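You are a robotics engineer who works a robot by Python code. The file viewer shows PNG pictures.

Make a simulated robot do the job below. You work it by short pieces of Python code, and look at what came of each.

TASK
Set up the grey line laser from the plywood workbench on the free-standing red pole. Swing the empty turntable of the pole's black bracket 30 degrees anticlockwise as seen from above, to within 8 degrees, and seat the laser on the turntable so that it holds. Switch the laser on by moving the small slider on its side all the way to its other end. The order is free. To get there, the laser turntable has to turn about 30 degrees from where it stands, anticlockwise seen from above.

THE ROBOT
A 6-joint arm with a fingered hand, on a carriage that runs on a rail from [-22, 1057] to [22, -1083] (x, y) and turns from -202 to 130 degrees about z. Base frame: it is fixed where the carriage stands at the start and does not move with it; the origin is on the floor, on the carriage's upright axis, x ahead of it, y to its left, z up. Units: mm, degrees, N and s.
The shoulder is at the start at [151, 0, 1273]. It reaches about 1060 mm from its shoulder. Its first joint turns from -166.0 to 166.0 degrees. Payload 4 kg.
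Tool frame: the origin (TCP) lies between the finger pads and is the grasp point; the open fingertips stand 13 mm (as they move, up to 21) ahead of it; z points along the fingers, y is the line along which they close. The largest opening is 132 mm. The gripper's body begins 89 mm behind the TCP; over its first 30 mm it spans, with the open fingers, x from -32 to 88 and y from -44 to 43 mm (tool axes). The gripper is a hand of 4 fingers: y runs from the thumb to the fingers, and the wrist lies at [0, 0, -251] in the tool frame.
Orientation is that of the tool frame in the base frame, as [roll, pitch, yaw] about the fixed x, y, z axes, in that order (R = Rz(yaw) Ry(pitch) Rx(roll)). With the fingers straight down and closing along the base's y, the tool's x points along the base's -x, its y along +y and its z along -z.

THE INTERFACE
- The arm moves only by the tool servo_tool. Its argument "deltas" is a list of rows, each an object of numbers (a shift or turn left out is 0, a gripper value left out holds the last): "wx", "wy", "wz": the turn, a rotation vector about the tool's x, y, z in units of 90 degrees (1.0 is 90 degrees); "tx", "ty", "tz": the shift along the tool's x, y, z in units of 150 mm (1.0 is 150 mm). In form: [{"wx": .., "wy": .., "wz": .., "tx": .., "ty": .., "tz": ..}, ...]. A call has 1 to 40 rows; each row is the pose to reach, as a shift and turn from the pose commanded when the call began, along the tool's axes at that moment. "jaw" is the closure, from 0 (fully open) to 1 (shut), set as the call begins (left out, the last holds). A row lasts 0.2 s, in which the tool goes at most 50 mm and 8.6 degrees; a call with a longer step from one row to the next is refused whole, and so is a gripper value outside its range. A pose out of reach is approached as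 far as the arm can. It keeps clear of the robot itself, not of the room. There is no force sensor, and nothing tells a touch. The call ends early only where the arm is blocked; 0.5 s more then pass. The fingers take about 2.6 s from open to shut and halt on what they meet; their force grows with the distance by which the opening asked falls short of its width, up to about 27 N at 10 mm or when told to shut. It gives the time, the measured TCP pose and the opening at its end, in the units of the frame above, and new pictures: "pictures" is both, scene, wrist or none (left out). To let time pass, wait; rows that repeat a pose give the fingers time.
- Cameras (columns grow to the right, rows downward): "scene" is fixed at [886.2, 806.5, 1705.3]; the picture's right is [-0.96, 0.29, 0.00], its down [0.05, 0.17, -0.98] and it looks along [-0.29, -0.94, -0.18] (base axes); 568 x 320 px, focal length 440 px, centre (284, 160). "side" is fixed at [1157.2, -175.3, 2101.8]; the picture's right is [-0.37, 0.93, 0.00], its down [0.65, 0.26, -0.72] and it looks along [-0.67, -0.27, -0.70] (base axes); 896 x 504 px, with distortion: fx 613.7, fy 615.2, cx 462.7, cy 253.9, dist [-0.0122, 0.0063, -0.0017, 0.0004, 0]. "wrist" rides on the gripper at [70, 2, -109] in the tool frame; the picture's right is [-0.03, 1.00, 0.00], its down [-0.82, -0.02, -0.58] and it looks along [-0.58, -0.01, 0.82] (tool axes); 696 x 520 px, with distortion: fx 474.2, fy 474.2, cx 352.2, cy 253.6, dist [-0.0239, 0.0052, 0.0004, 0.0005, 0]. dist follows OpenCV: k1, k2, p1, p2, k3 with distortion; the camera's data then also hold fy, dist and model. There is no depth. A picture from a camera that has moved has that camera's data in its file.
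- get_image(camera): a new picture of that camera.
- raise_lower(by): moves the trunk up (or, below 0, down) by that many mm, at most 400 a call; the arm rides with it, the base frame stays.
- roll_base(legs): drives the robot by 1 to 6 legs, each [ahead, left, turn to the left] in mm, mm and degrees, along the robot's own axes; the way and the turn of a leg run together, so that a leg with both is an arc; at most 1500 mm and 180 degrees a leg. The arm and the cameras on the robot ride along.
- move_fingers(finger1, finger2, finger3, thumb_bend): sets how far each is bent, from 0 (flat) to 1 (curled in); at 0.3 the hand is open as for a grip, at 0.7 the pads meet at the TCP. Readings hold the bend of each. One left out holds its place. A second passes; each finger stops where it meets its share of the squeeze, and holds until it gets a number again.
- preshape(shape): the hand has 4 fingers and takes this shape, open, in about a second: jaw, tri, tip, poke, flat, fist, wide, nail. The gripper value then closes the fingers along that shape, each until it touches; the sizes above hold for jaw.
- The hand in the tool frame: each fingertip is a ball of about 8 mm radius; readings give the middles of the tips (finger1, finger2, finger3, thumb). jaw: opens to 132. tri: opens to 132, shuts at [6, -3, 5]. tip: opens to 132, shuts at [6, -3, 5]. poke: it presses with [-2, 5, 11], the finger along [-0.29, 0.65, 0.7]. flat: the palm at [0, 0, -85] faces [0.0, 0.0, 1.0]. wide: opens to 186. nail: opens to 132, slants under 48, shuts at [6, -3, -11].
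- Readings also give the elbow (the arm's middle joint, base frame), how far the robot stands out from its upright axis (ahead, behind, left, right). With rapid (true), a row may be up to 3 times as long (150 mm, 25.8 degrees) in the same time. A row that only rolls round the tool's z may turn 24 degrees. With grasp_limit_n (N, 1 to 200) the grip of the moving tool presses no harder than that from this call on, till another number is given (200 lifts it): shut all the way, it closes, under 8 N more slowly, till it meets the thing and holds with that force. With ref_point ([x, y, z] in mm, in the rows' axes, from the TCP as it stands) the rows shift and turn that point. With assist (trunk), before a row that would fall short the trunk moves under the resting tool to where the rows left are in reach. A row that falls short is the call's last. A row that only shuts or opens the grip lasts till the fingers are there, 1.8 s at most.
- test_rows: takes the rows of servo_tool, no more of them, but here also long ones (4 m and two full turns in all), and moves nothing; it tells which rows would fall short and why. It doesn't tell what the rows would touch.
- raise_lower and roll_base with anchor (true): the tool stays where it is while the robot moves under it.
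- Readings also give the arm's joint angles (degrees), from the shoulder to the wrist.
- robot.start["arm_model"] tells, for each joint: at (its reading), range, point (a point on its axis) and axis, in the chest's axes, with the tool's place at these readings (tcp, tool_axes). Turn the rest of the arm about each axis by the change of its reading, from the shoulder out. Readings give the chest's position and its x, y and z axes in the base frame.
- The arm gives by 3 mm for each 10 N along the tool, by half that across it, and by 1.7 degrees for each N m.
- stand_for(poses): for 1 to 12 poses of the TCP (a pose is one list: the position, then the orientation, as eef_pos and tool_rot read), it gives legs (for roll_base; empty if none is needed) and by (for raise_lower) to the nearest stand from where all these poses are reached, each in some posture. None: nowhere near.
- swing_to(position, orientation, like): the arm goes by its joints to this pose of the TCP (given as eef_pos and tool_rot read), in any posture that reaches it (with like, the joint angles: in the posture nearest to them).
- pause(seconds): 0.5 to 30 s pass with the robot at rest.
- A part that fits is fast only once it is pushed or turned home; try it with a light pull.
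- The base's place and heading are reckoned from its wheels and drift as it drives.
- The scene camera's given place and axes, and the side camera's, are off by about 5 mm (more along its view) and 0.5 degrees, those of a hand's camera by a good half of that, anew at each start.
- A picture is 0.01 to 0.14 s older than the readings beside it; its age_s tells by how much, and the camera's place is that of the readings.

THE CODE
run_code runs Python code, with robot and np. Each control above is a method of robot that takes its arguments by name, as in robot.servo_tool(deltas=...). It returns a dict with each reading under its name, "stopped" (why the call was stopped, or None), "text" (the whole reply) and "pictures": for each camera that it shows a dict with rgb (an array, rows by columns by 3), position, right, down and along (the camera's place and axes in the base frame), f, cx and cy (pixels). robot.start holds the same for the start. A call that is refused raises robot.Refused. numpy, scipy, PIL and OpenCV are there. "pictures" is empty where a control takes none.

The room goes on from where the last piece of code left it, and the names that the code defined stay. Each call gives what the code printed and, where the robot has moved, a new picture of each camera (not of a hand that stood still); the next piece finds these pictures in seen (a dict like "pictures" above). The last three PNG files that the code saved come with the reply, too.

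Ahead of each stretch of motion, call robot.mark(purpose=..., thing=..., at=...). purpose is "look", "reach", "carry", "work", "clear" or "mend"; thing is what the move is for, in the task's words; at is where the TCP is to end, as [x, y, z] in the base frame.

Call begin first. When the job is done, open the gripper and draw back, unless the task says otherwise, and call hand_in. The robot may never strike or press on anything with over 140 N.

Request:
begin()

```text
The code runs in /workdir/runs/start0.
clock: 0.0
eef_pos: [254.3, -379.6, 1639.4]
tool_rot: [-180.0, 0.0, 180.0]
opening: 132.0
shape: jaw
bend: [0.3, 0.3, 0.3, 0.3]
fingertips: [[17.8, 74.6, 5.0], [-17.6, 74.5, 4.8], [-17.6, -73.8, 5.2], [18.0, -73.8, 5.2]]
joint angles: [74.6, 4.1, 0.0, 60.6, 0.0, 115.2, -164.7]
elbow: [169.2, -69.3, 1692.9]
trunk travel left (down, up): [-587.0, 41.0]
robot x, y, heading: [2.7, -3.1, -0.1]
stands out: [305.0, 300.0, 1290.0, 1315.0]
chest position: [149.9, 0.0, 1273.3]
chest axes: [[1.0, 0.0, 0.0], [0.0, 1.0, 0.0], [0.0, 0.0, 1.0]]
at 0 s; pictures: scene, wrist, side
```

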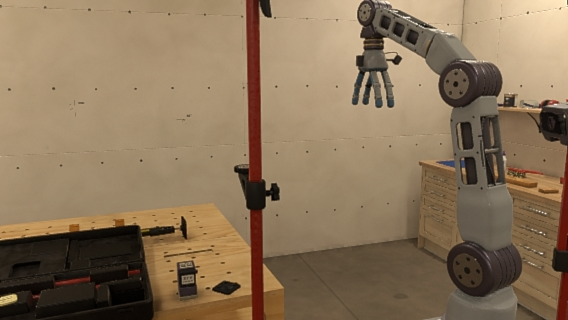

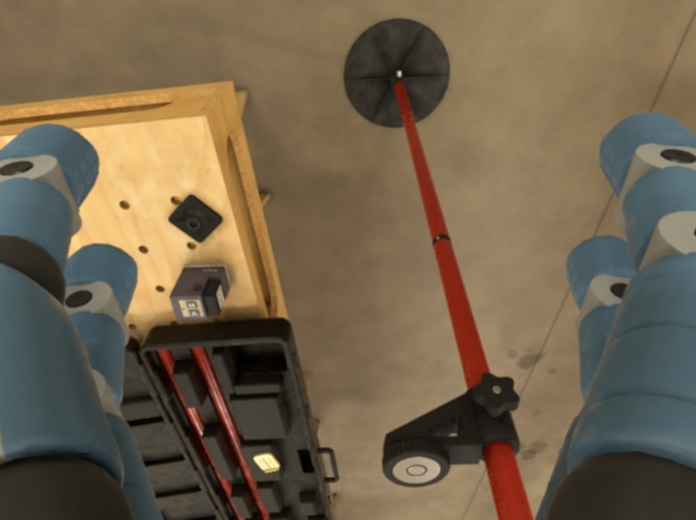

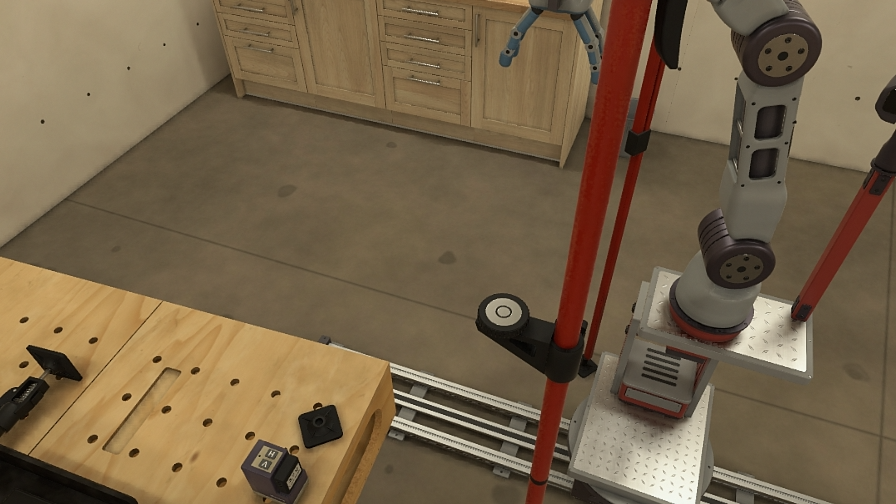

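```python
import numpy as np, cv2
from PIL import Image
s=robot.start
print(s.keys())
for k,v in s.items():
    if k!='pictures': print(k, v)
for c,p in s['pictures'].items():
    print(c,{k:v for k,v in p.items() if k!='rgb'})
def crop(p,box,scale,name):
    im=Image.fromarray(p['rgb']).crop(box)
    im=im.resize((im.width*scale,im.height*scale),Image.BICUBIC)
    im.save(name)
P=s['pictures']
crop(P['side'],(220,380,380,504),7,'a.png')
crop(P['side'],(450,270,630,400),6,'b.png')
crop(P['wrist'],(140,170,280,340),6,'c.png')
```

```text
dict_keys(['stopped', 'text', 'clock', 'eef_pos', 'tool_rot', 'opening', 'shape', 'bend', 'fingertips', 'joint angles', 'elbow', 'trunk travel left (down, up)', 'robot x, y, heading', 'stands out', 'chest position', 'chest axes', 'pictures', 'arm_model'])
stopped None
text clock: 0.0
eef_pos: [254.3, -379.6, 1639.4]
tool_rot: [-180.0, 0.0, 180.0]
opening: 132.0
shape: jaw
bend: [0.3, 0.3, 0.3, 0.3]
fingertips: [[17.8, 74.6, 5.0], [-17.6, 74.5, 4.8], [-17.6, -73.8, 5.2], [18.0, -73.8, 5.2]]
joint angles: [74.6, 4.1, 0.0, 60.6, 0.0, 115.2, -164.7]
elbow: [169.2, -69.3, 1692.9]
trunk travel left (down, up): [-587.0, 41.0]
robot x, y, heading: [2.7, -3.1, -0.1]
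stands out: [305.0, 300.0, 1290.0, 1315.0]
chest position: [149.9, 0.0, 1273.3]
chest axes: [[1.0, 0.0, 0.0], [0.0, 1.0, 0.0], [0.0, 0.0, 1.0]]
clock 0.0
eef_pos [254.3, -379.6, 1639.4]
tool_rot [-180.0, 0.0, 180.0]
opening 132.0
shape jaw
bend [0.3, 0.3, 0.3, 0.3]
fingertips [[17.8, 74.6, 5.0], [-17.6, 74.5, 4.8], [-17.6, -73.8, 5.2], [18.0, -73.8, 5.2]]
joint angles [74.6, 4.1, 0.0, 60.6, 0.0, 115.2, -164.7]
elbow [169.2, -69.3, 1692.9]
trunk travel left (down, up) [-587.0, 41.0]
robot x, y, heading [2.7, -3.1, -0.1]
stands out [305.0, 300.0, 1290.0, 1315.0]
chest position [149.9, 0.0, 1273.3]
chest axes [[1.0, 0.0, 0.0], [0.0, 1.0, 0.0], [0.0, 0.0, 1.0]]
arm_model {'at': [74.65, 4.12, 0.0, 60.62, 0.0, 115.16, -164.65], 'range': [[-164.0, 164.0], [-84.0, 118.0], [0.0, 0.0], [2.0, 147.0], [-164.0, 164.0], [-115.0, 115.0], [-172.0, 172.0]], 'point': [[0.0, 0.0, -162.5], [0.0, 0.0, 0.0], [2.4, -8.8, 126.9], [18.6, -67.9, 420.0], [42.9, -156.3, 507.6], [104.1, -379.3, 616.7], [104.2, -379.4, 546.7]], 'axis': [[0.0, 0.0, -1.0], [0.9643, 0.2647, 0.0], [0.0, 0.0, 0.0], [0.9643, 0.2647, 0.0], [0.2394, -0.8721, 0.4268], [0.9643, 0.2647, 0.0], [0.0004, -0.0017, -1.0]], 'slides': [False, False, False, False, False, False, False], 'tcp': [104.2, -379.8, 365.4], 'tool_axes': [[-1.0, 0.0, -0.0004], [0.0, 1.0, -0.0017], [0.0004, -0.0017, -1.0]]}
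scene {'position': array([ 886.2,  806.5, 1705.3]), 'right': array([-0.9569,  0.2903,  0.    ]), 'down': array([ 0.0523,  0.1724, -0.9836]), 'along': array([-0.2856, -0.9413, -0.1802]), 'f': 439.6, 'cx': 284.0, 'cy': 160.0, 'age_s': 0.079}
wrist {'position': array([ 184.5, -378.4, 1748.6]), 'right': array([ 0.0243,  0.9997, -0.0026]), 'down': array([ 0.816 , -0.0183,  0.5777]), 'along': array([ 0.5775, -0.0161, -0.8162]), 'f': 474.2, 'cx': 352.2, 'cy': 253.6, 'fy': 474.2, 'dist': array([-0.0239,  0.0052,  0.0004,  0.0005,  0.    ]), 'model': 'radial', 'age_s': 0.019}
side {'position': array([1157.2, -175.3, 2101.8]), 'right': array([-0.3715,  0.9284,  0.    ]), 'down': array([ 0.6479,  0.2592, -0.7163]), 'along': array([-0.665 , -0.2661, -0.6978]), 'f': 613.7, 'cx': 462.7, 'cy': 253.9, 'fy': 615.2, 'dist': array([-0.0122,  0.0063, -0.0017,  0.0004,  0.    ]), 'model': 'radial', 'age_s': 0.082}
at 0 s; pictures: a.png, b.png, c.png
```

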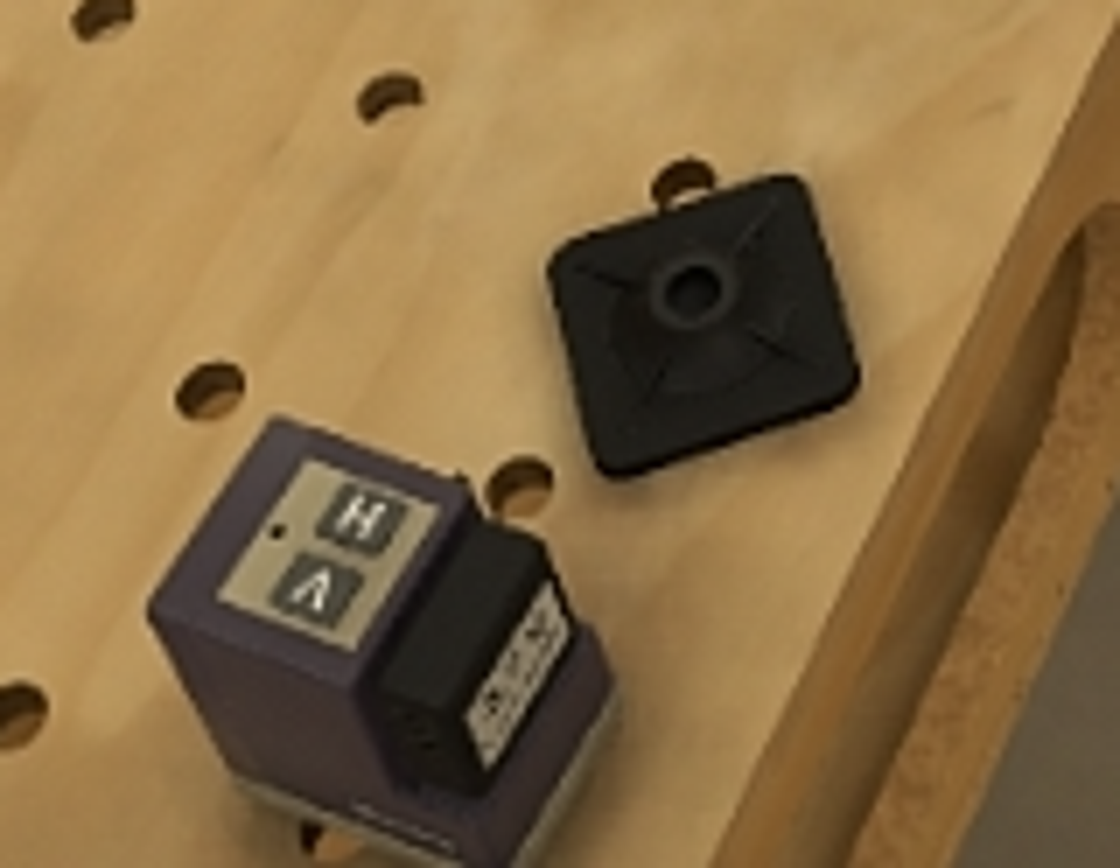

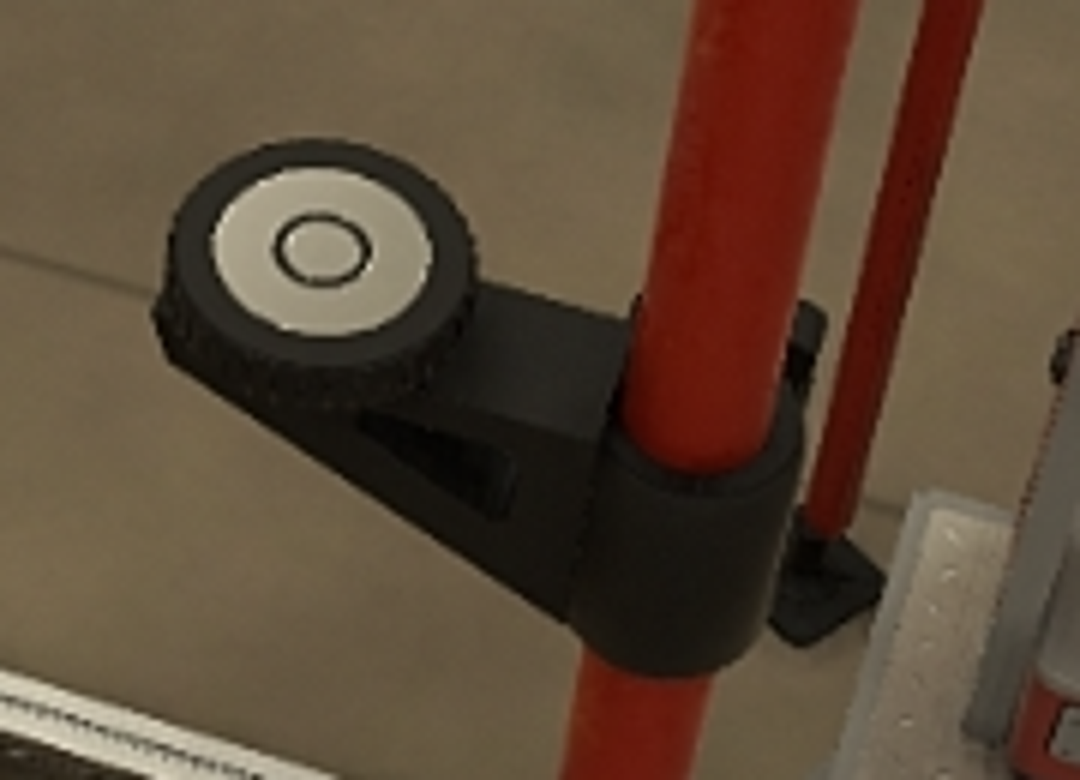

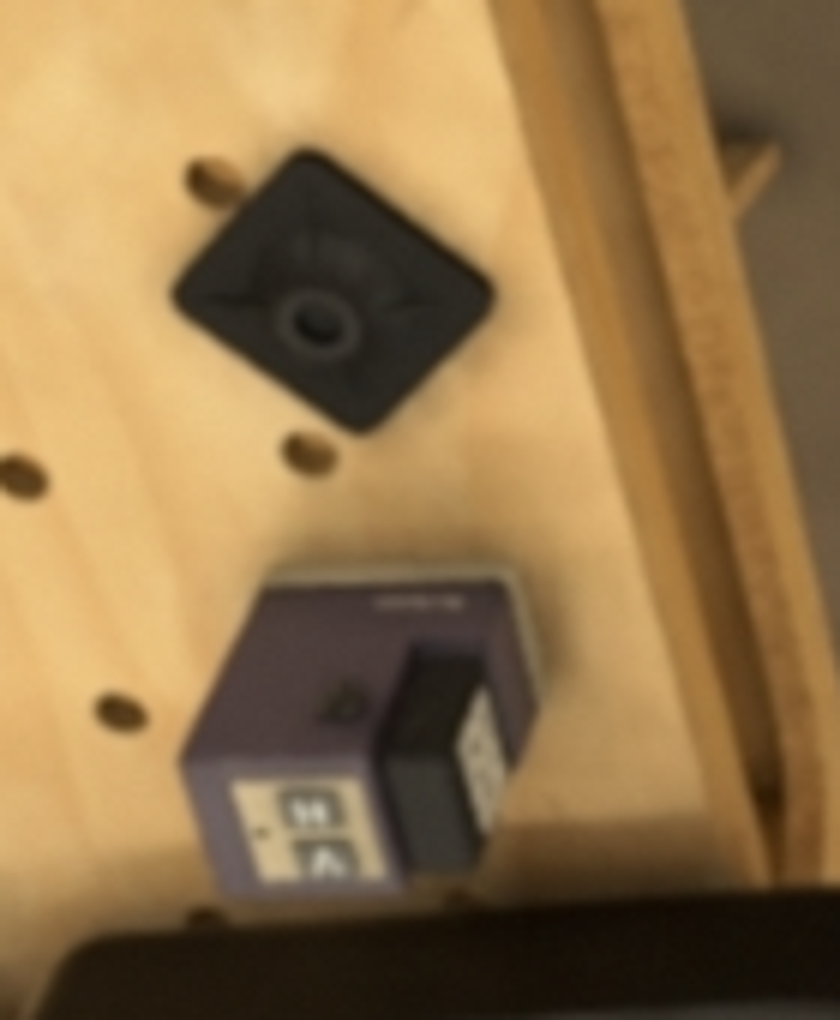

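```python
crop(P['scene'],(160,240,260,310),10,'a.png')
crop(P['scene'],(215,150,295,230),10,'b.png')
crop(P['wrist'],(370,360,540,510),6,'c.png')
```

```text
at 0 s; pictures: a.png, b.png, c.png
```

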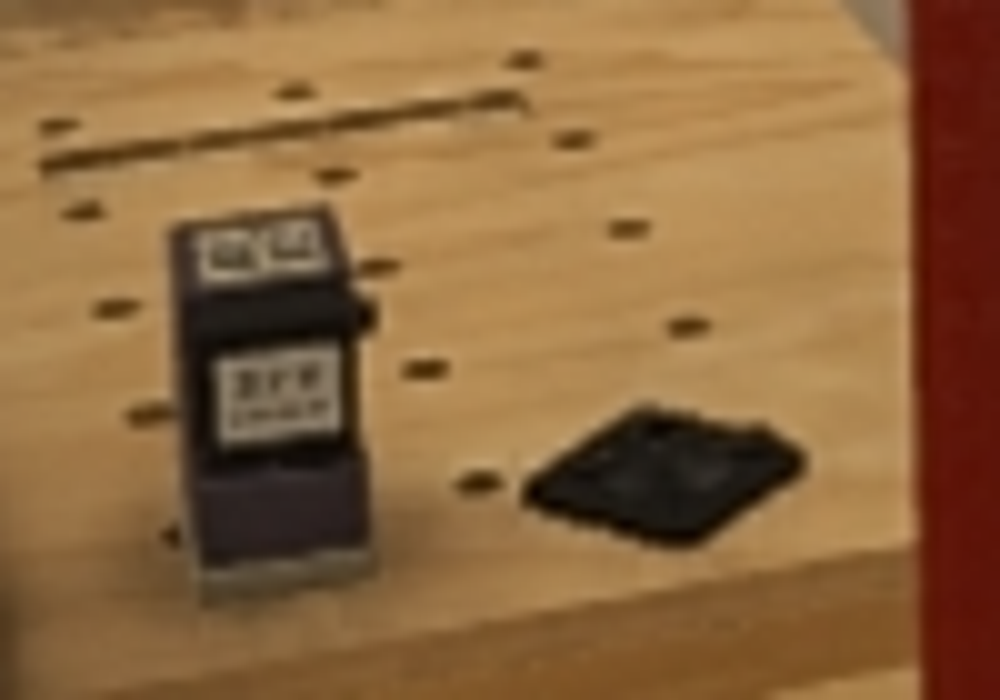

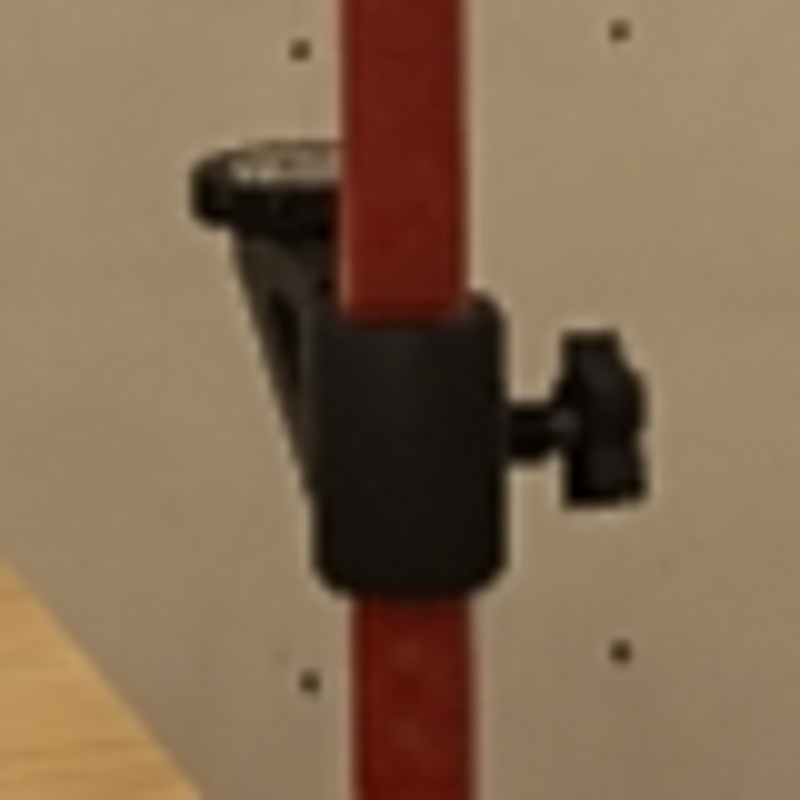

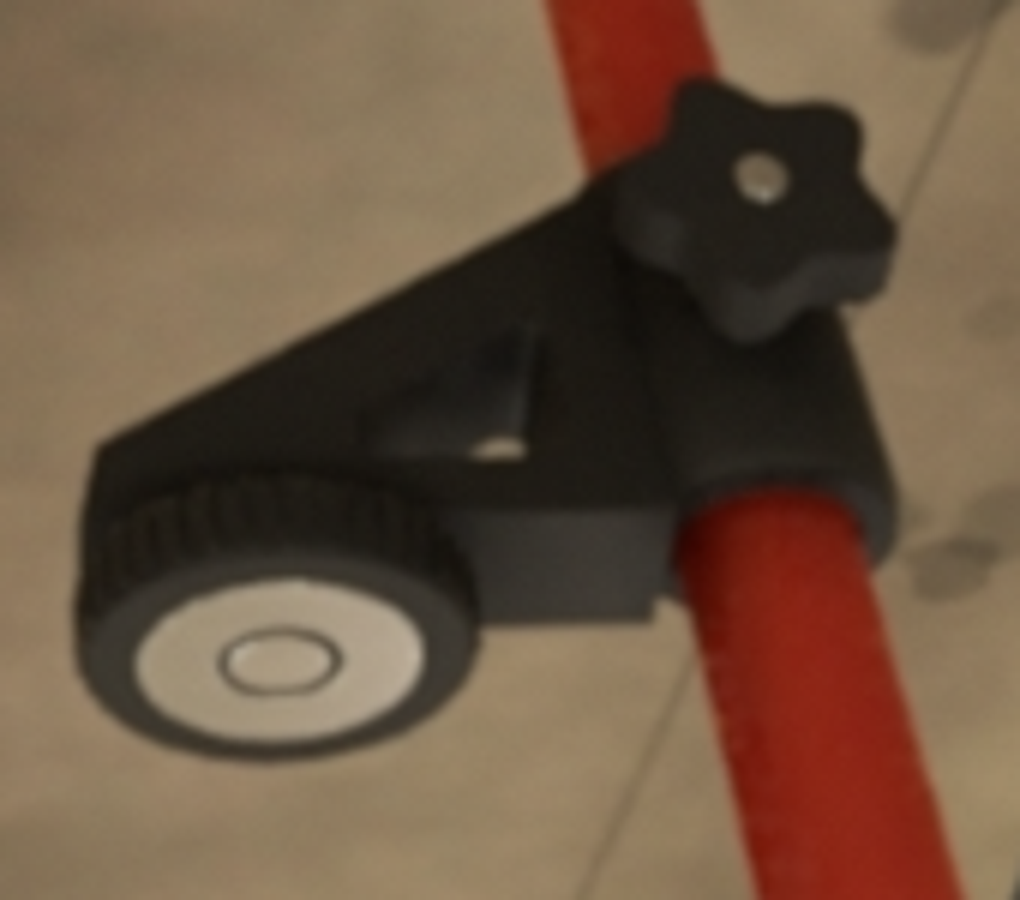

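```python
from scipy.spatial.transform import Rotation as Rot
from scipy.optimize import least_squares
def K(p): return np.array([[p['f'],0,p['cx']],[0,p.get('fy',p['f']),p['cy']],[0,0,1.]])
def D(p): return np.array(p.get('dist',np.zeros(5)),float)
def ray(p,uv):
    n=cv2.undistortPoints(np.array([[uv]],float),K(p),D(p))[0,0]
    d=n[0]*np.array(p['right'])+n[1]*np.array(p['down'])+np.array(p['along'])
    return np.array(p['position'],float), d/np.linalg.norm(d)
def proj(p,X):
    X=np.atleast_2d(np.array(X,float))-p['position']
    c=np.stack([X@p['right'],X@p['down'],X@p['along']],1)
    return cv2.projectPoints(c,np.zeros(3),np.zeros(3),K(p),D(p))[0][:,0]
def tri(*obs):
    A=np.zeros((3,3));b=np.zeros(3)
    for p,uv in obs:
        o,d=ray(p,uv);M=np.eye(3)-np.outer(d,d);A+=M;b+=M@o
    X=np.linalg.solve(A,b)
    return X.round(1),[ (proj(p,X)[0]-uv).round(1).tolist() for p,uv in obs]
def onz(p,uv,z):
    o,d=ray(p,uv);return (o+d*(z-o[2])/d[2]).round(1)
def c2(box,s,x,y): return (box[0]+(x+.5)/s-.5, box[1]+(y+.5)/s-.5)
S,W,C=P['side'],P['wrist'],P['scene']
sb=lambda x,y:(S,c2((450,270),6,x,y)); wb=lambda x,y:(W,c2((370,360),6,x,y)); cb=lambda x,y:(C,c2((215,150),10,x,y))
sl=lambda x,y:(S,c2((220,380),7,x,y)); wl=lambda x,y:(W,c2((140,170),6,x,y)); cl=lambda x,y:(C,c2((160,240),10,x,y))
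print('tt',tri(sb(322,250),wb(280,661),cb(292,164)), tri(sb(322,250),wb(280,661)))
print('knob',tri(wb(762,177),cb(645,420)))
print('H',tri(sl(362,519),wl(310,810),cl(292,242)))
print('V',tri(sl(315,593),wl(325,862),cl(230,252)))
print('top a (-x,-y)',tri(sl(275,415),wl(183,763),cl(330,205)))
print('top b (+x,-y)',tri(sl(148,610),wl(220,897),cl(170,225)))
print('top c (-x,+y)',tri(sl(470,487),wl(380,750),cl(350,278)))
print('top d (+x,+y)',tri(sl(357,690),wl(405,890),cl(182,297)))
print('foot hole',tri(sl(693,290),wl(318,325)))
print('hole',tri(sl(520,485),wl(310,453),cl(478,484)))
print('hole',tri(sl(210,390),wl(22,477),cl(425,370)))
print('hole',tri(sl(684,185),wl(213,181)))
print('slider',tri(wl(342,703),cl(365,315)))
print('bottom -x+y',tri(wl(517,570),cl(377,572),sl(625,712)))
print('polebase', onz(W,(399,74),30))
```

```text
tt (array([ 651.2, -323.1, 1480.1]), [[-2.1, 2.8], [1.1, 1.3], [1.5, -0.5]]) (array([ 646.6, -323.3, 1481.1]), [[-1.0, -0.2], [1.3, -0.3]])
knob (array([ 584.8, -237.8, 1426.6]), [[0.9, -2.8], [-0.8, -0.8]])
H (array([ 782.2, -703.5, 1061.1]), [[-0.9, 0.7], [0.9, -0.9], [0.2, -0.6]])
V (array([ 804.1, -703.2, 1060.8]), [[-1.0, 0.8], [1.1, -1.2], [0.1, -0.7]])
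top a (-x,-y) (array([ 765. , -742.8, 1057.4]), [[-0.5, 1.3], [0.4, -0.8], [0.3, -0.7]])
top b (+x,-y) (array([ 822.6, -743.1, 1056.6]), [[-1.2, 0.6], [1.3, -1.3], [0.1, -0.7]])
top c (-x,+y) (array([ 763.4, -681.4, 1055.3]), [[0.4, 2.2], [-0.7, -0.5], [0.4, -0.8]])
top d (+x,+y) (array([ 821.4, -680.9, 1056. ]), [[-1.5, 1.1], [1.4, -1.2], [0.4, -0.8]])
foot hole (array([ 652.7, -696.8,  978.1]), [[-0.2, -0.1], [0.2, -0.1]])
hole (array([ 717.4, -721. ,  951.6]), [[-0.4, 1.4], [0.4, -0.9], [0.2, -0.8]])
hole (array([ 725.3, -822.8,  951.4]), [[-0.3, 1.2], [0.3, -0.8], [0.2, -0.7]])
hole (array([ 612.4, -728.5,  955.4]), [[-0.0, 0.0], [0.1, -0.0]])
slider (array([ 760.5, -696.8, 1033. ]), [[0.5, -1.1], [-0.4, -0.5]])
bottom -x+y (array([ 763.8, -656. ,  955.6]), [[1.0, -1.5], [-0.6, -0.7], [-0.4, -0.1]])
polebase [ 631.7 -229.4   30. ]
at 0 s; pictures: none, as the robot has not moved
```

```python
def avg(cam,n=8):
    ims=[]
    for i in range(n):
        r=robot.get_image(camera=cam)
        p=r['pictures'][cam] if 'pictures' in r else r
        ims.append(p['rgb'].astype(float))
    p=dict(p); p['rgb']=np.mean(ims,0); return p
def crop(p,box,scale,name,gamma=1.0,gain=1.0):
    a=np.asarray(p['rgb'],float)[box[1]:box[3],box[0]:box[2]]/255
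    a=cv2.resize(a,None,fx=scale,fy=scale,interpolation=cv2.INTER_CUBIC)
    a=np.clip(np.clip(a*gain,0,1)**gamma*255,0,255).astype(np.uint8)
    Image.fromarray(a).save(name)
W0=avg('wrist'); S0=avg('side'); C0=avg('scene')
crop(W0,(165,255,240,325),14,'a.png',0.6)
crop(S0,(470,285,550,350),14,'b.png',0.6,1.3)
crop(W0,(375,425,465,495),12,'c.png',0.6,1.3)
print(onz(S,(590,368),10), onz(S,(328,342),30))
```

```text
[-408.  -238.5   10. ] [ -111.7 -1295.8    30. ]
at 0 s; pictures: a.png, b.png, c.png
```

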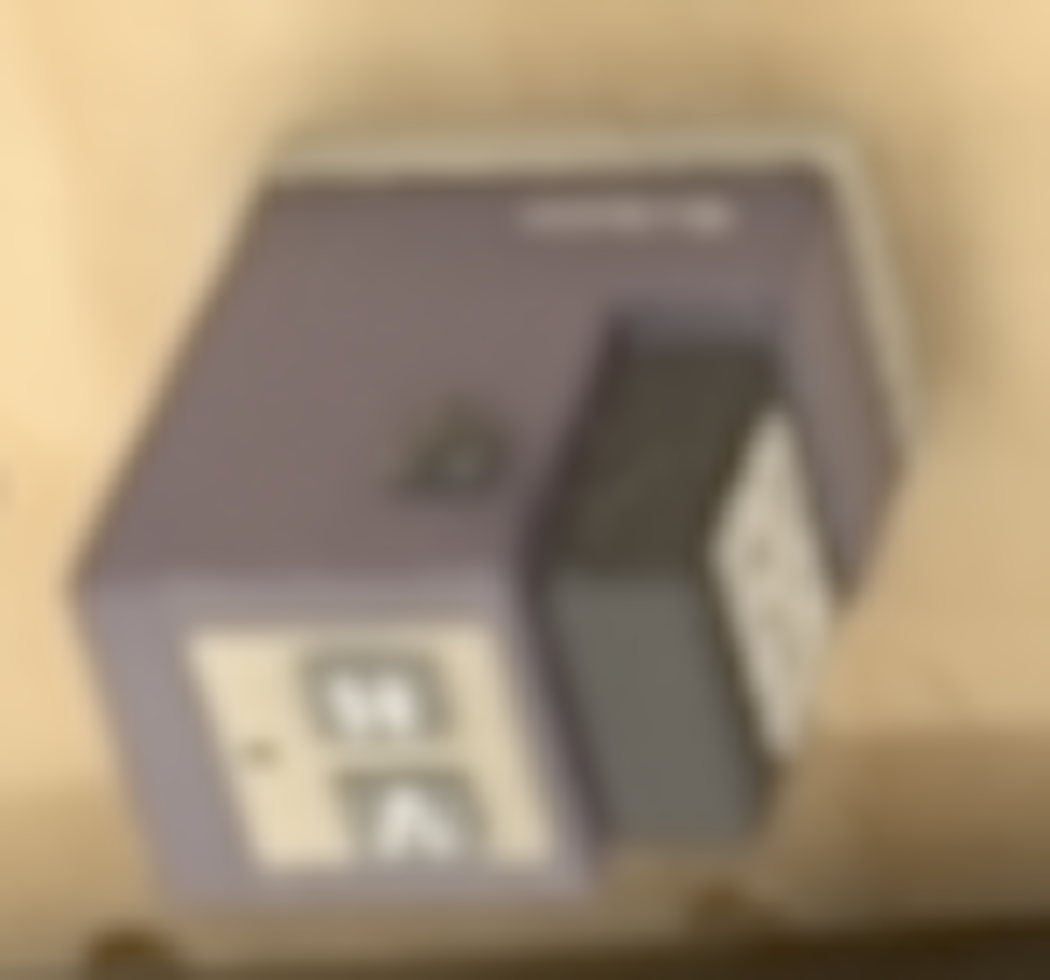

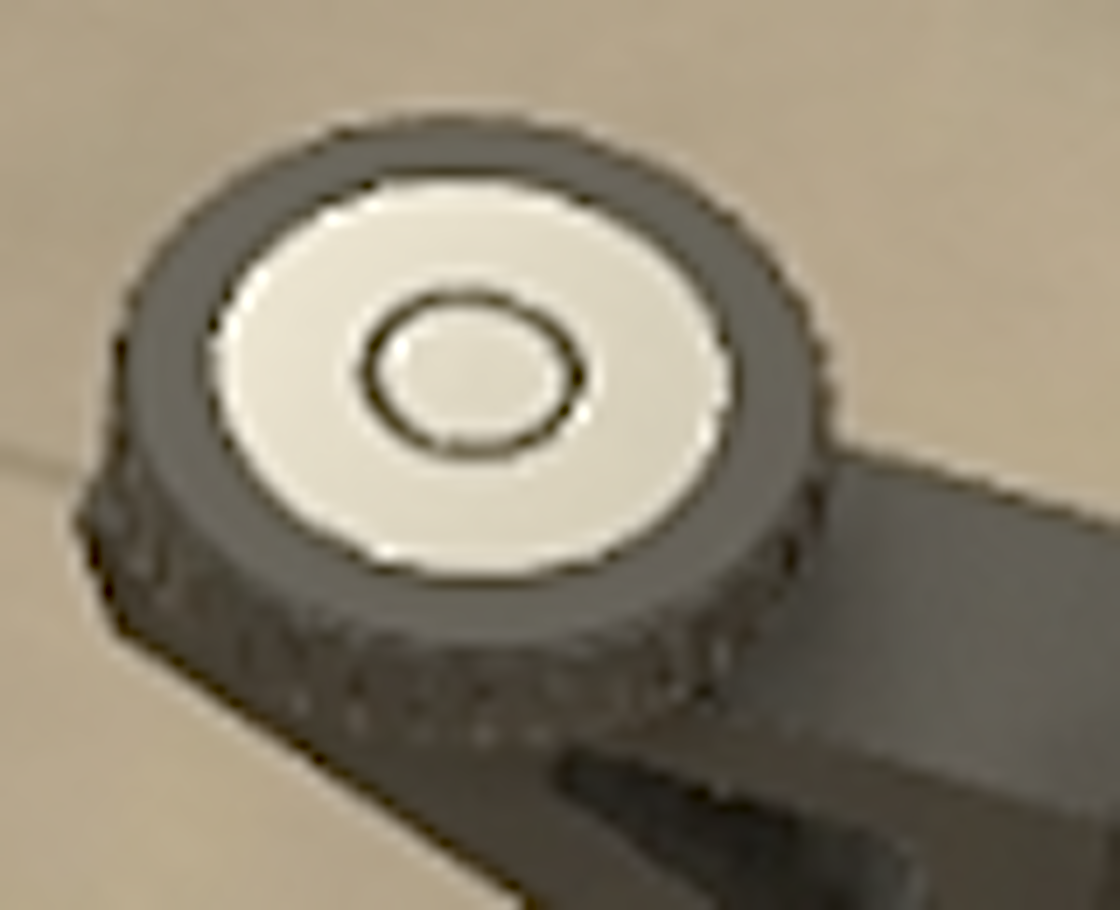

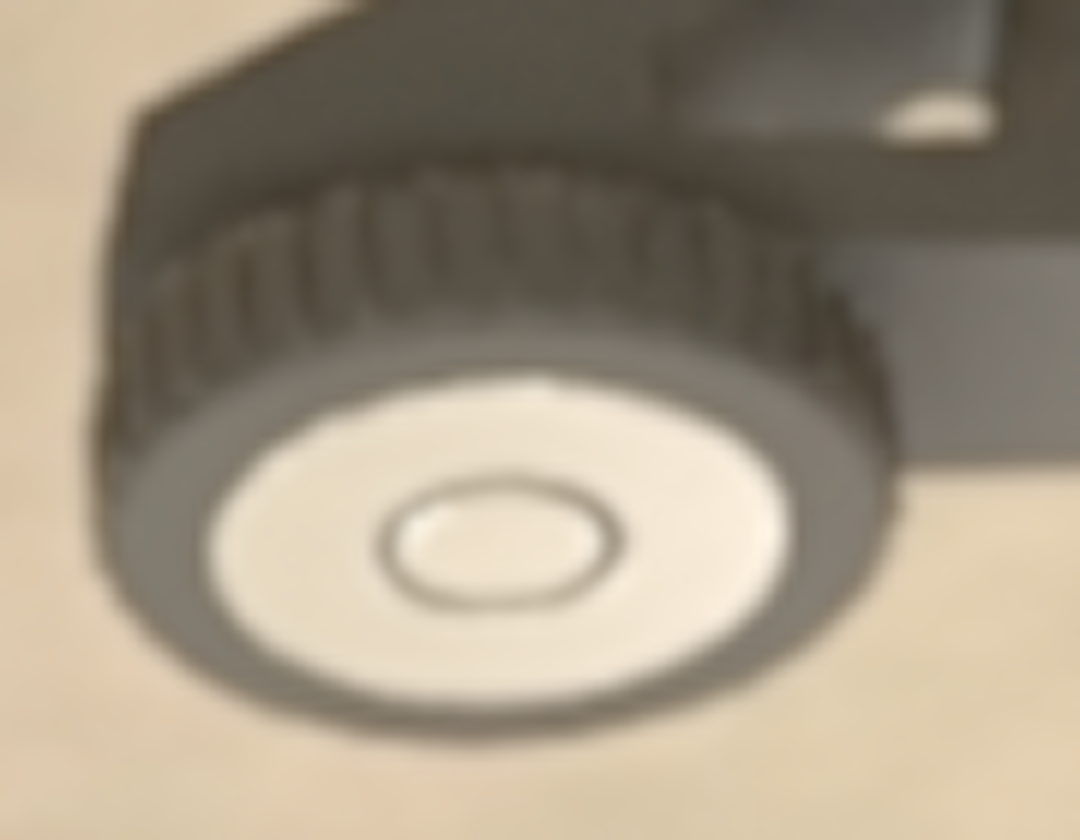

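```python
crop(S0,(480,0,720,170),5,'a.png',0.7)
crop(C0,(230,0,430,120),6,'b.png',0.7)
# pole axis from red mask centre lines
def red_center(p,row,x0,x1):
    a=p['rgb'][row,x0:x1]; m=(a[:,0]>1.9*a[:,1])&(a[:,0]>50)
    xs=np.nonzero(m)[0]+x0
    return (xs.min()+xs.max())/2, xs.max()-xs.min()+1
obs=[]
for p,rows,xr in [(S0,[200,250,300,400,450],(520,610)),(C0,[40,100,150,230,300],(235,275)),(W0,[120,200,300,360,470,510],(385,540))]:
    for r in rows:
        try:
            if p is S0: xr={200:(570,612),250:(560,606),300:(550,592),400:(535,570),450:(525,565)}[r]
            c,w=red_center(p,r,*xr); obs.append((p,(c,r),w))
        except Exception as e: print(e)
def res(v):
    out=[]
    for p,uv,w in obs:
        o,d=ray(p,uv); n=np.cross(d,[0,0,1]); n/=np.linalg.norm(n)
        out.append(n@(np.array([v[0],v[1],0])-o))
    return out
r=least_squares(res,[640,-228]); print(r.x, np.round(r.fun,1)); print([ (o[1],o[2]) for o in obs])
print('lever tip',tri((S0,(675,67)),(C0,(268,17))))
```

```text
[ 645.21160425 -236.35711857] [-1.9 -1.9 -1.9 -0.6  0.3  1.9  0.1  0.4 -1.  -2.7 -2.5 -0.6 -0.7 -0.9
 -0.8 -0.9]
[((np.float64(592.5), 200), np.int64(30)), ((np.float64(583.0), 250), np.int64(27)), ((np.float64(573.5), 300), np.int64(26)), ((np.float64(553.5), 400), np.int64(20)), ((np.float64(543.5), 450), np.int64(18)), ((np.float64(252.5), 40), np.int64(12)), ((np.float64(254.0), 100), np.int64(11)), ((np.float64(254.5), 150), np.int64(12)), ((np.float64(256.0), 230), np.int64(11)), ((np.float64(257.5), 300), np.int64(12)), ((np.float64(407.5), 120), np.int64(12)), ((np.float64(430.0), 200), np.int64(15)), ((np.float64(457.0), 300), np.int64(21)), ((np.float64(473.0), 360), np.int64(25)), ((np.float64(502.5), 470), np.int64(32)), ((np.float64(513.0), 510), np.int64(33))]
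lever tip (array([ 622.2, -187.9, 1842.8]), [[0.2, -0.5], [-0.1, 0.2]])
at 0 s; pictures: a.png, b.png
```

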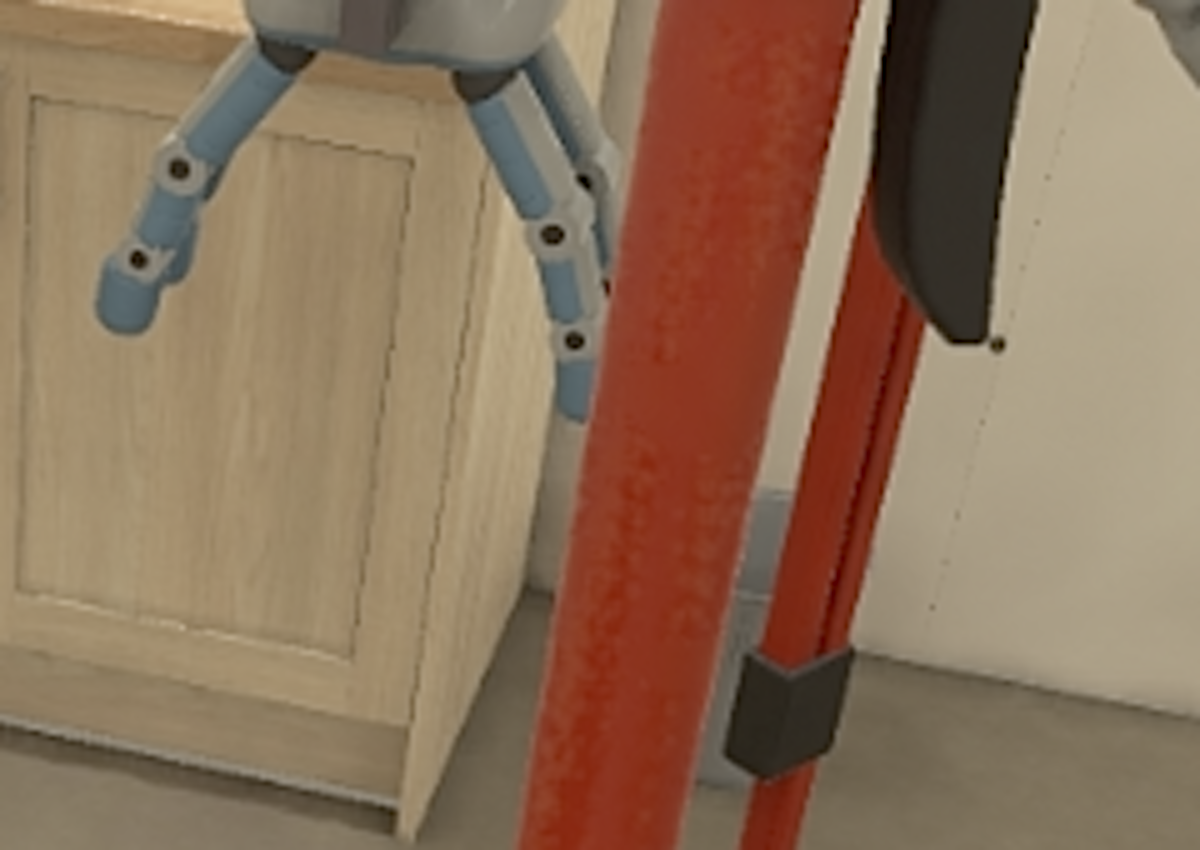

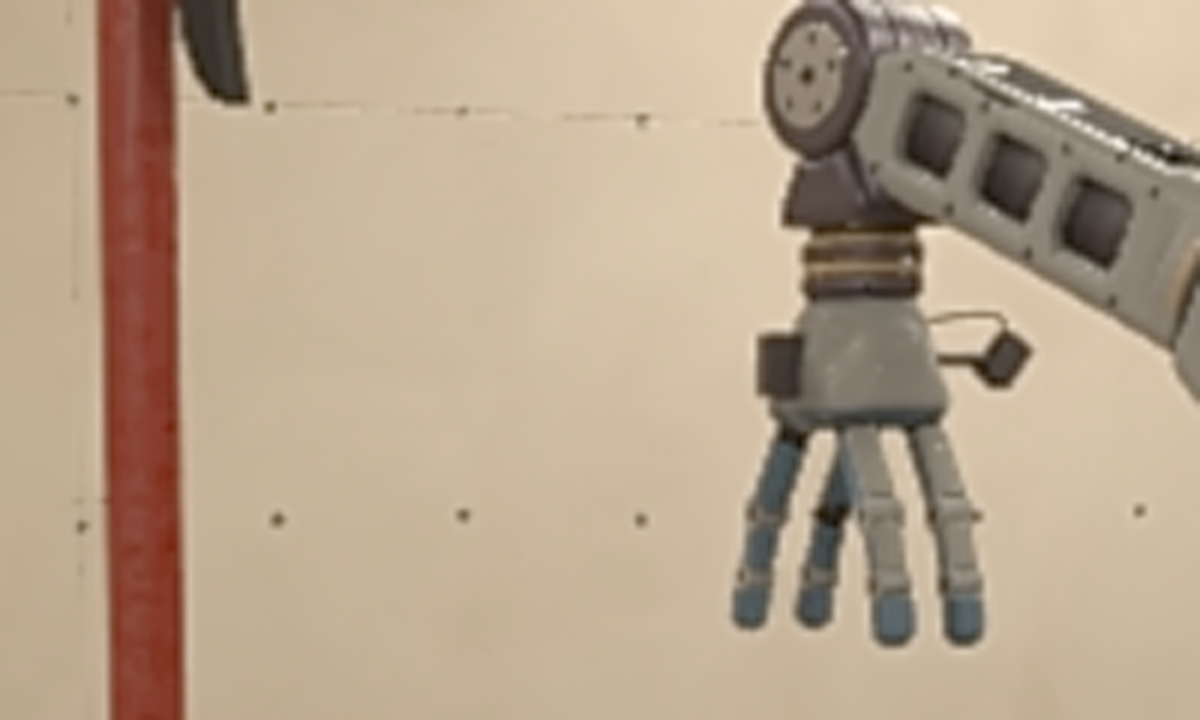

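```python
wc=np.array([254.1,-379.3,1890.]); ax=np.array([0.9643,0.2647,0])
for h in (0,40,50,60,70): print(h,proj(C0,wc+h*ax))
print(c2((230,0),6,805,75))
print(proj(C0,[254.3-17.8,-379.6+74.6,1634.4]),c2((230,0),6,963,622))
AM=s['arm_model']
def fk(q,chest=np.array([149.9,0,1273.3])):
    R=np.eye(3);t=np.zeros(3);pts=[]
    for i in range(7):
        a=np.array(AM['axis'][i]);p=np.array(AM['point'][i])
        pts.append(R@p+t+chest)
        if np.linalg.norm(a)<.5: continue
        Ri=Rot.from_rotvec(a/np.linalg.norm(a)*np.radians(q[i]-AM['at'][i])).as_matrix()
        t=t+R@(p-Ri@p);R=R@Ri
    return R@np.array(AM['tcp'])+t+chest, R@np.array(AM['tool_axes']).T, pts
def ik(p,Rt,chest,q0):
    def f(q):
        pp,RR,_=fk(q,chest); return np.r_[pp-p,200*Rot.from_matrix(RR@Rt.T).as_rotvec(),q[2]]
    r=least_squares(f,q0); return r.x.round(1),round(float(np.abs(r.fun).max()),2)
def Rdown(az): # tool z down, tool x at azimuth az
    a=np.radians(az); x=np.array([np.cos(a),np.sin(a),0]); z=np.array([0,0,-1.]); return np.stack([x,np.cross(z,x),z],1)
q0=np.array([0,30,0,60,0,100,-130.])
for y in (-400,-450,-520):
    ch=np.array([160,y,1273.3]);print(y)
    for p,az in [((648,-323,1590),240),((648,-323,1475),240),((648,-323,1475),272),((793,-700,1030),180),((648,-323,1590),270)]:
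        print('  ',p,az,*ik(np.array(p),Rdown(az),ch,q0))
```

```text
0 [[374.67953462  14.15713503]]
40 [[364.23928875  13.05373609]]
50 [[361.57389513  12.77203846]]
60 [[358.88580319  12.48794191]]
70 [[356.17472177  12.20141567]]
(363.75, 12.083333333333334)
[[389.62019619 104.94704326]] (390.08333333333337, 103.25)
-400
   (648, -323, 1590) 240 [  -9.    16.3    0.    52.7    0.   111.  -141. ] 0.0
   (648, -323, 1475) 240 [  -9.    10.8   -0.    78.7    0.    90.6 -141. ] 0.0
   (648, -323, 1475) 272 [  -9.    10.7   -0.    78.7    0.    90.6 -173. ] 0.0
   (793, -700, 1030) 180 [  25.4   56.4   -0.    70.4    0.    53.2 -115.4] 0.0
   (648, -323, 1590) 270 [  -9.    16.3   -0.    52.7    0.   111.  -171. ] 0.0
-450
   (648, -323, 1590) 240 [ -14.6   18.2   -0.    49.8    0.   112.  -135.4] 0.0
   (648, -323, 1475) 240 [ -14.6   12.2   -0.    76.7    0.    91.1 -135.4] 0.0
   (648, -323, 1475) 272 [ -14.6   12.2   -0.    76.7    0.    91.1 -167.4] 0.0
   (793, -700, 1030) 180 [  21.5   53.9   -0.    75.9    0.    50.2 -111.5] 0.0
   (648, -323, 1590) 270 [ -14.6   18.2   -0.    49.9    0.   112.  -165.4] 0.0
-520
   (648, -323, 1590) 240 [ -22.    22.7   -0.    42.8    0.   114.5 -128. ] 0.0
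   (648, -323, 1475) 240 [ -22.    15.5    0.    72.1    0.    92.3 -128. ] 0.0
   (648, -323, 1475) 272 [ -22.    15.5    0.    72.1    0.    92.3 -160. ] 0.0
   (793, -700, 1030) 180 [  15.9   51.2    0.    81.7    0.    47.1 -105.9] 0.0
   (648, -323, 1590) 270 [ -22.    22.7    0.    42.8    0.   114.5 -158. ] 0.0
at 0 s; pictures: none, as the robot has not moved
```

```python
def Rof(r): return Rot.from_euler('xyz',r['tool_rot'],degrees=True).as_matrix()
def show(r):
    print({k:r[k] for k in ('stopped','clock','eef_pos','tool_rot','opening','joint angles','fingertips','bend','robot x, y, heading','chest position') if k in r})
robot.mark(purpose='reach',thing='turntable of the black bracket',at=[648,-323,1475])
r=robot.roll_base(legs=[[9,-450,0]]); show(r); last=r
```

```text
{'stopped': None, 'clock': 2.9, 'eef_pos': [267.1, -819.5, 1637.3], 'tool_rot': [-179.9, 0.1, -179.6], 'opening': 132.0, 'joint angles': [74.6, 4.1, 0.0, 60.6, 0.0, 115.2, -164.6], 'fingertips': [[17.8, 74.6, 5.0], [-17.6, 74.5, 4.8], [-17.6, -73.8, 5.2], [18.0, -73.8, 5.2]], 'bend': [0.3, 0.3, 0.3, 0.3], 'robot x, y, heading': [6.5, -441.4, 0.4], 'chest position': [159.3, -440.5, 1272.4]}
at 3 s; pictures: scene, wrist, side
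```

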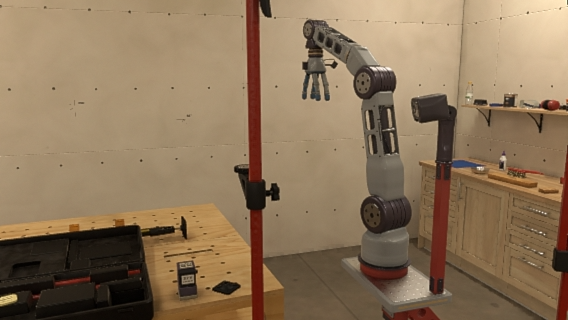

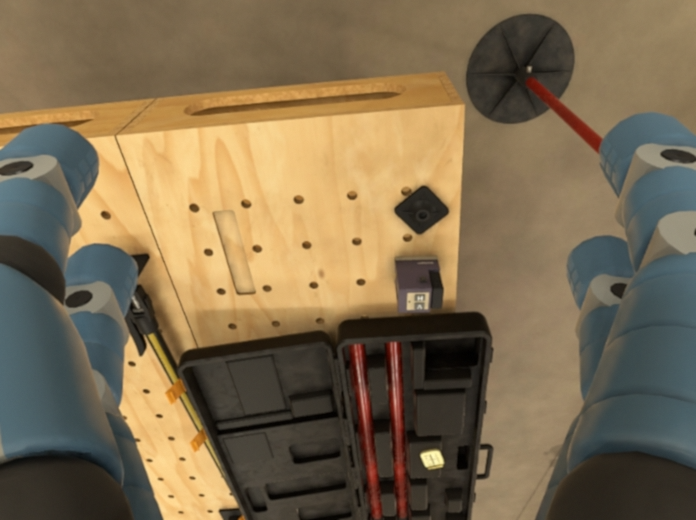

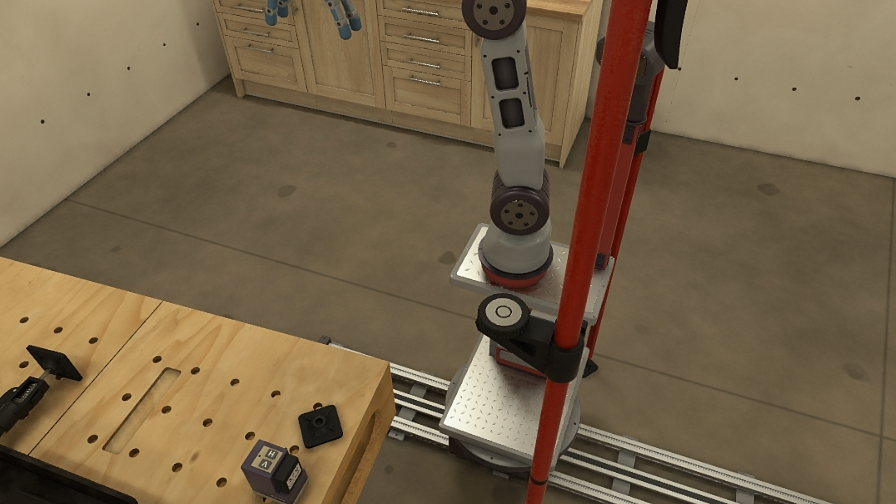

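```python
W1=avg('wrist')
crop(W1,(380,175,460,320),7,'a.png',0.7)
crop(W1,(385,250,455,320),14,'b.png',0.6)
for X in ([717.4,-721,951.6],[725.3,-822.8,951.4],[652.7,-696.8,978.1],[782.2,-703.5,1061.1]): print(proj(W1,X))
from scipy.spatial.transform import Slerp
cmd=[np.array(last['eef_pos'],float),Rof(last)]
def rows_of(poses):
    p0,R0=cmd; rows=[]
    for p,R in poses:
        t=R0.T@(np.array(p)-p0)/150; w=np.degrees(Rot.from_matrix(R0.T@R).as_rotvec())/90
        rows.append(dict(tx=float(t[0]),ty=float(t[1]),tz=float(t[2]),wx=float(w[0]),wy=float(w[1]),wz=float(w[2])))
    return rows
def steps(poses):
    ps=[cmd]+list(poses)
    return max(np.linalg.norm(np.array(b[0])-a[0]) for a,b in zip(ps,ps[1:])), max(np.degrees(Rot.from_matrix(a[1].T@b[1]).magnitude()) for a,b in zip(ps,ps[1:]))
def go(poses,**kw):
    global last
    r=robot.servo_tool(deltas=rows_of(poses),**kw); last=r
    if r['stopped'] is None: cmd[0]=np.array(poses[-1][0],float); cmd[1]=poses[-1][1]
    else: cmd[0]=np.array(r['eef_pos'],float); cmd[1]=Rof(r); print(r['text'])
    show(r); return r
def ease(n):
    u=np.arange(1,n+1)/n; return 0.5-0.5*np.cos(np.pi*u)
def line(p,R,n,start=None):
    p0,R0=start or cmd; sl_=Slerp([0,1],Rot.from_matrix([R0,R]))
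    return [(p0+(np.array(p)-p0)*u,sl_(min(u,1)).as_matrix()) for u in ease(n)]
def arc(p,R,n,c=np.array([159.3,-440.5])):
    p0,R0=cmd; sl_=Slerp([0,1],Rot.from_matrix([R0,R])); p=np.array(p,float)
    a0,a1=[np.arctan2(*(q[:2]-c)[::-1]) for q in (p0,p)]; r0,r1=[np.linalg.norm(q[:2]-c) for q in (p0,p)]
    out=[]
    for u in ease(n):
        a=a0+(a1-a0)*u; rr=r0+(r1-r0)*u
        out.append((np.array([c[0]+rr*np.cos(a),c[1]+rr*np.sin(a),p0[2]+(p[2]-p0[2])*u]),sl_(min(u,1)).as_matrix()))
    return out
path=arc([648,-335,1545],Rdown(238),25); print(steps(path))
print(robot.test_rows(deltas=rows_of(path))['text'])
```

```text
[[406.40455281 236.54940818]]
[[355.65489507 240.52937322]]
[[422.18992419 215.27101501]]
[[419.33843154 296.7476695 ]]
(np.float64(43.439761007265666), np.float64(3.616749371546266))
every row is in reach
fingertips at the last pose, as now bent (base frame): [[575.0, -311.0, 1540.0], [594.0, -281.0, 1540.0], [720.0, -359.0, 1540.0], [701.0, -390.0, 1540.0]]
at 3 s; pictures: scene, wrist, side, a.png, b.png
```

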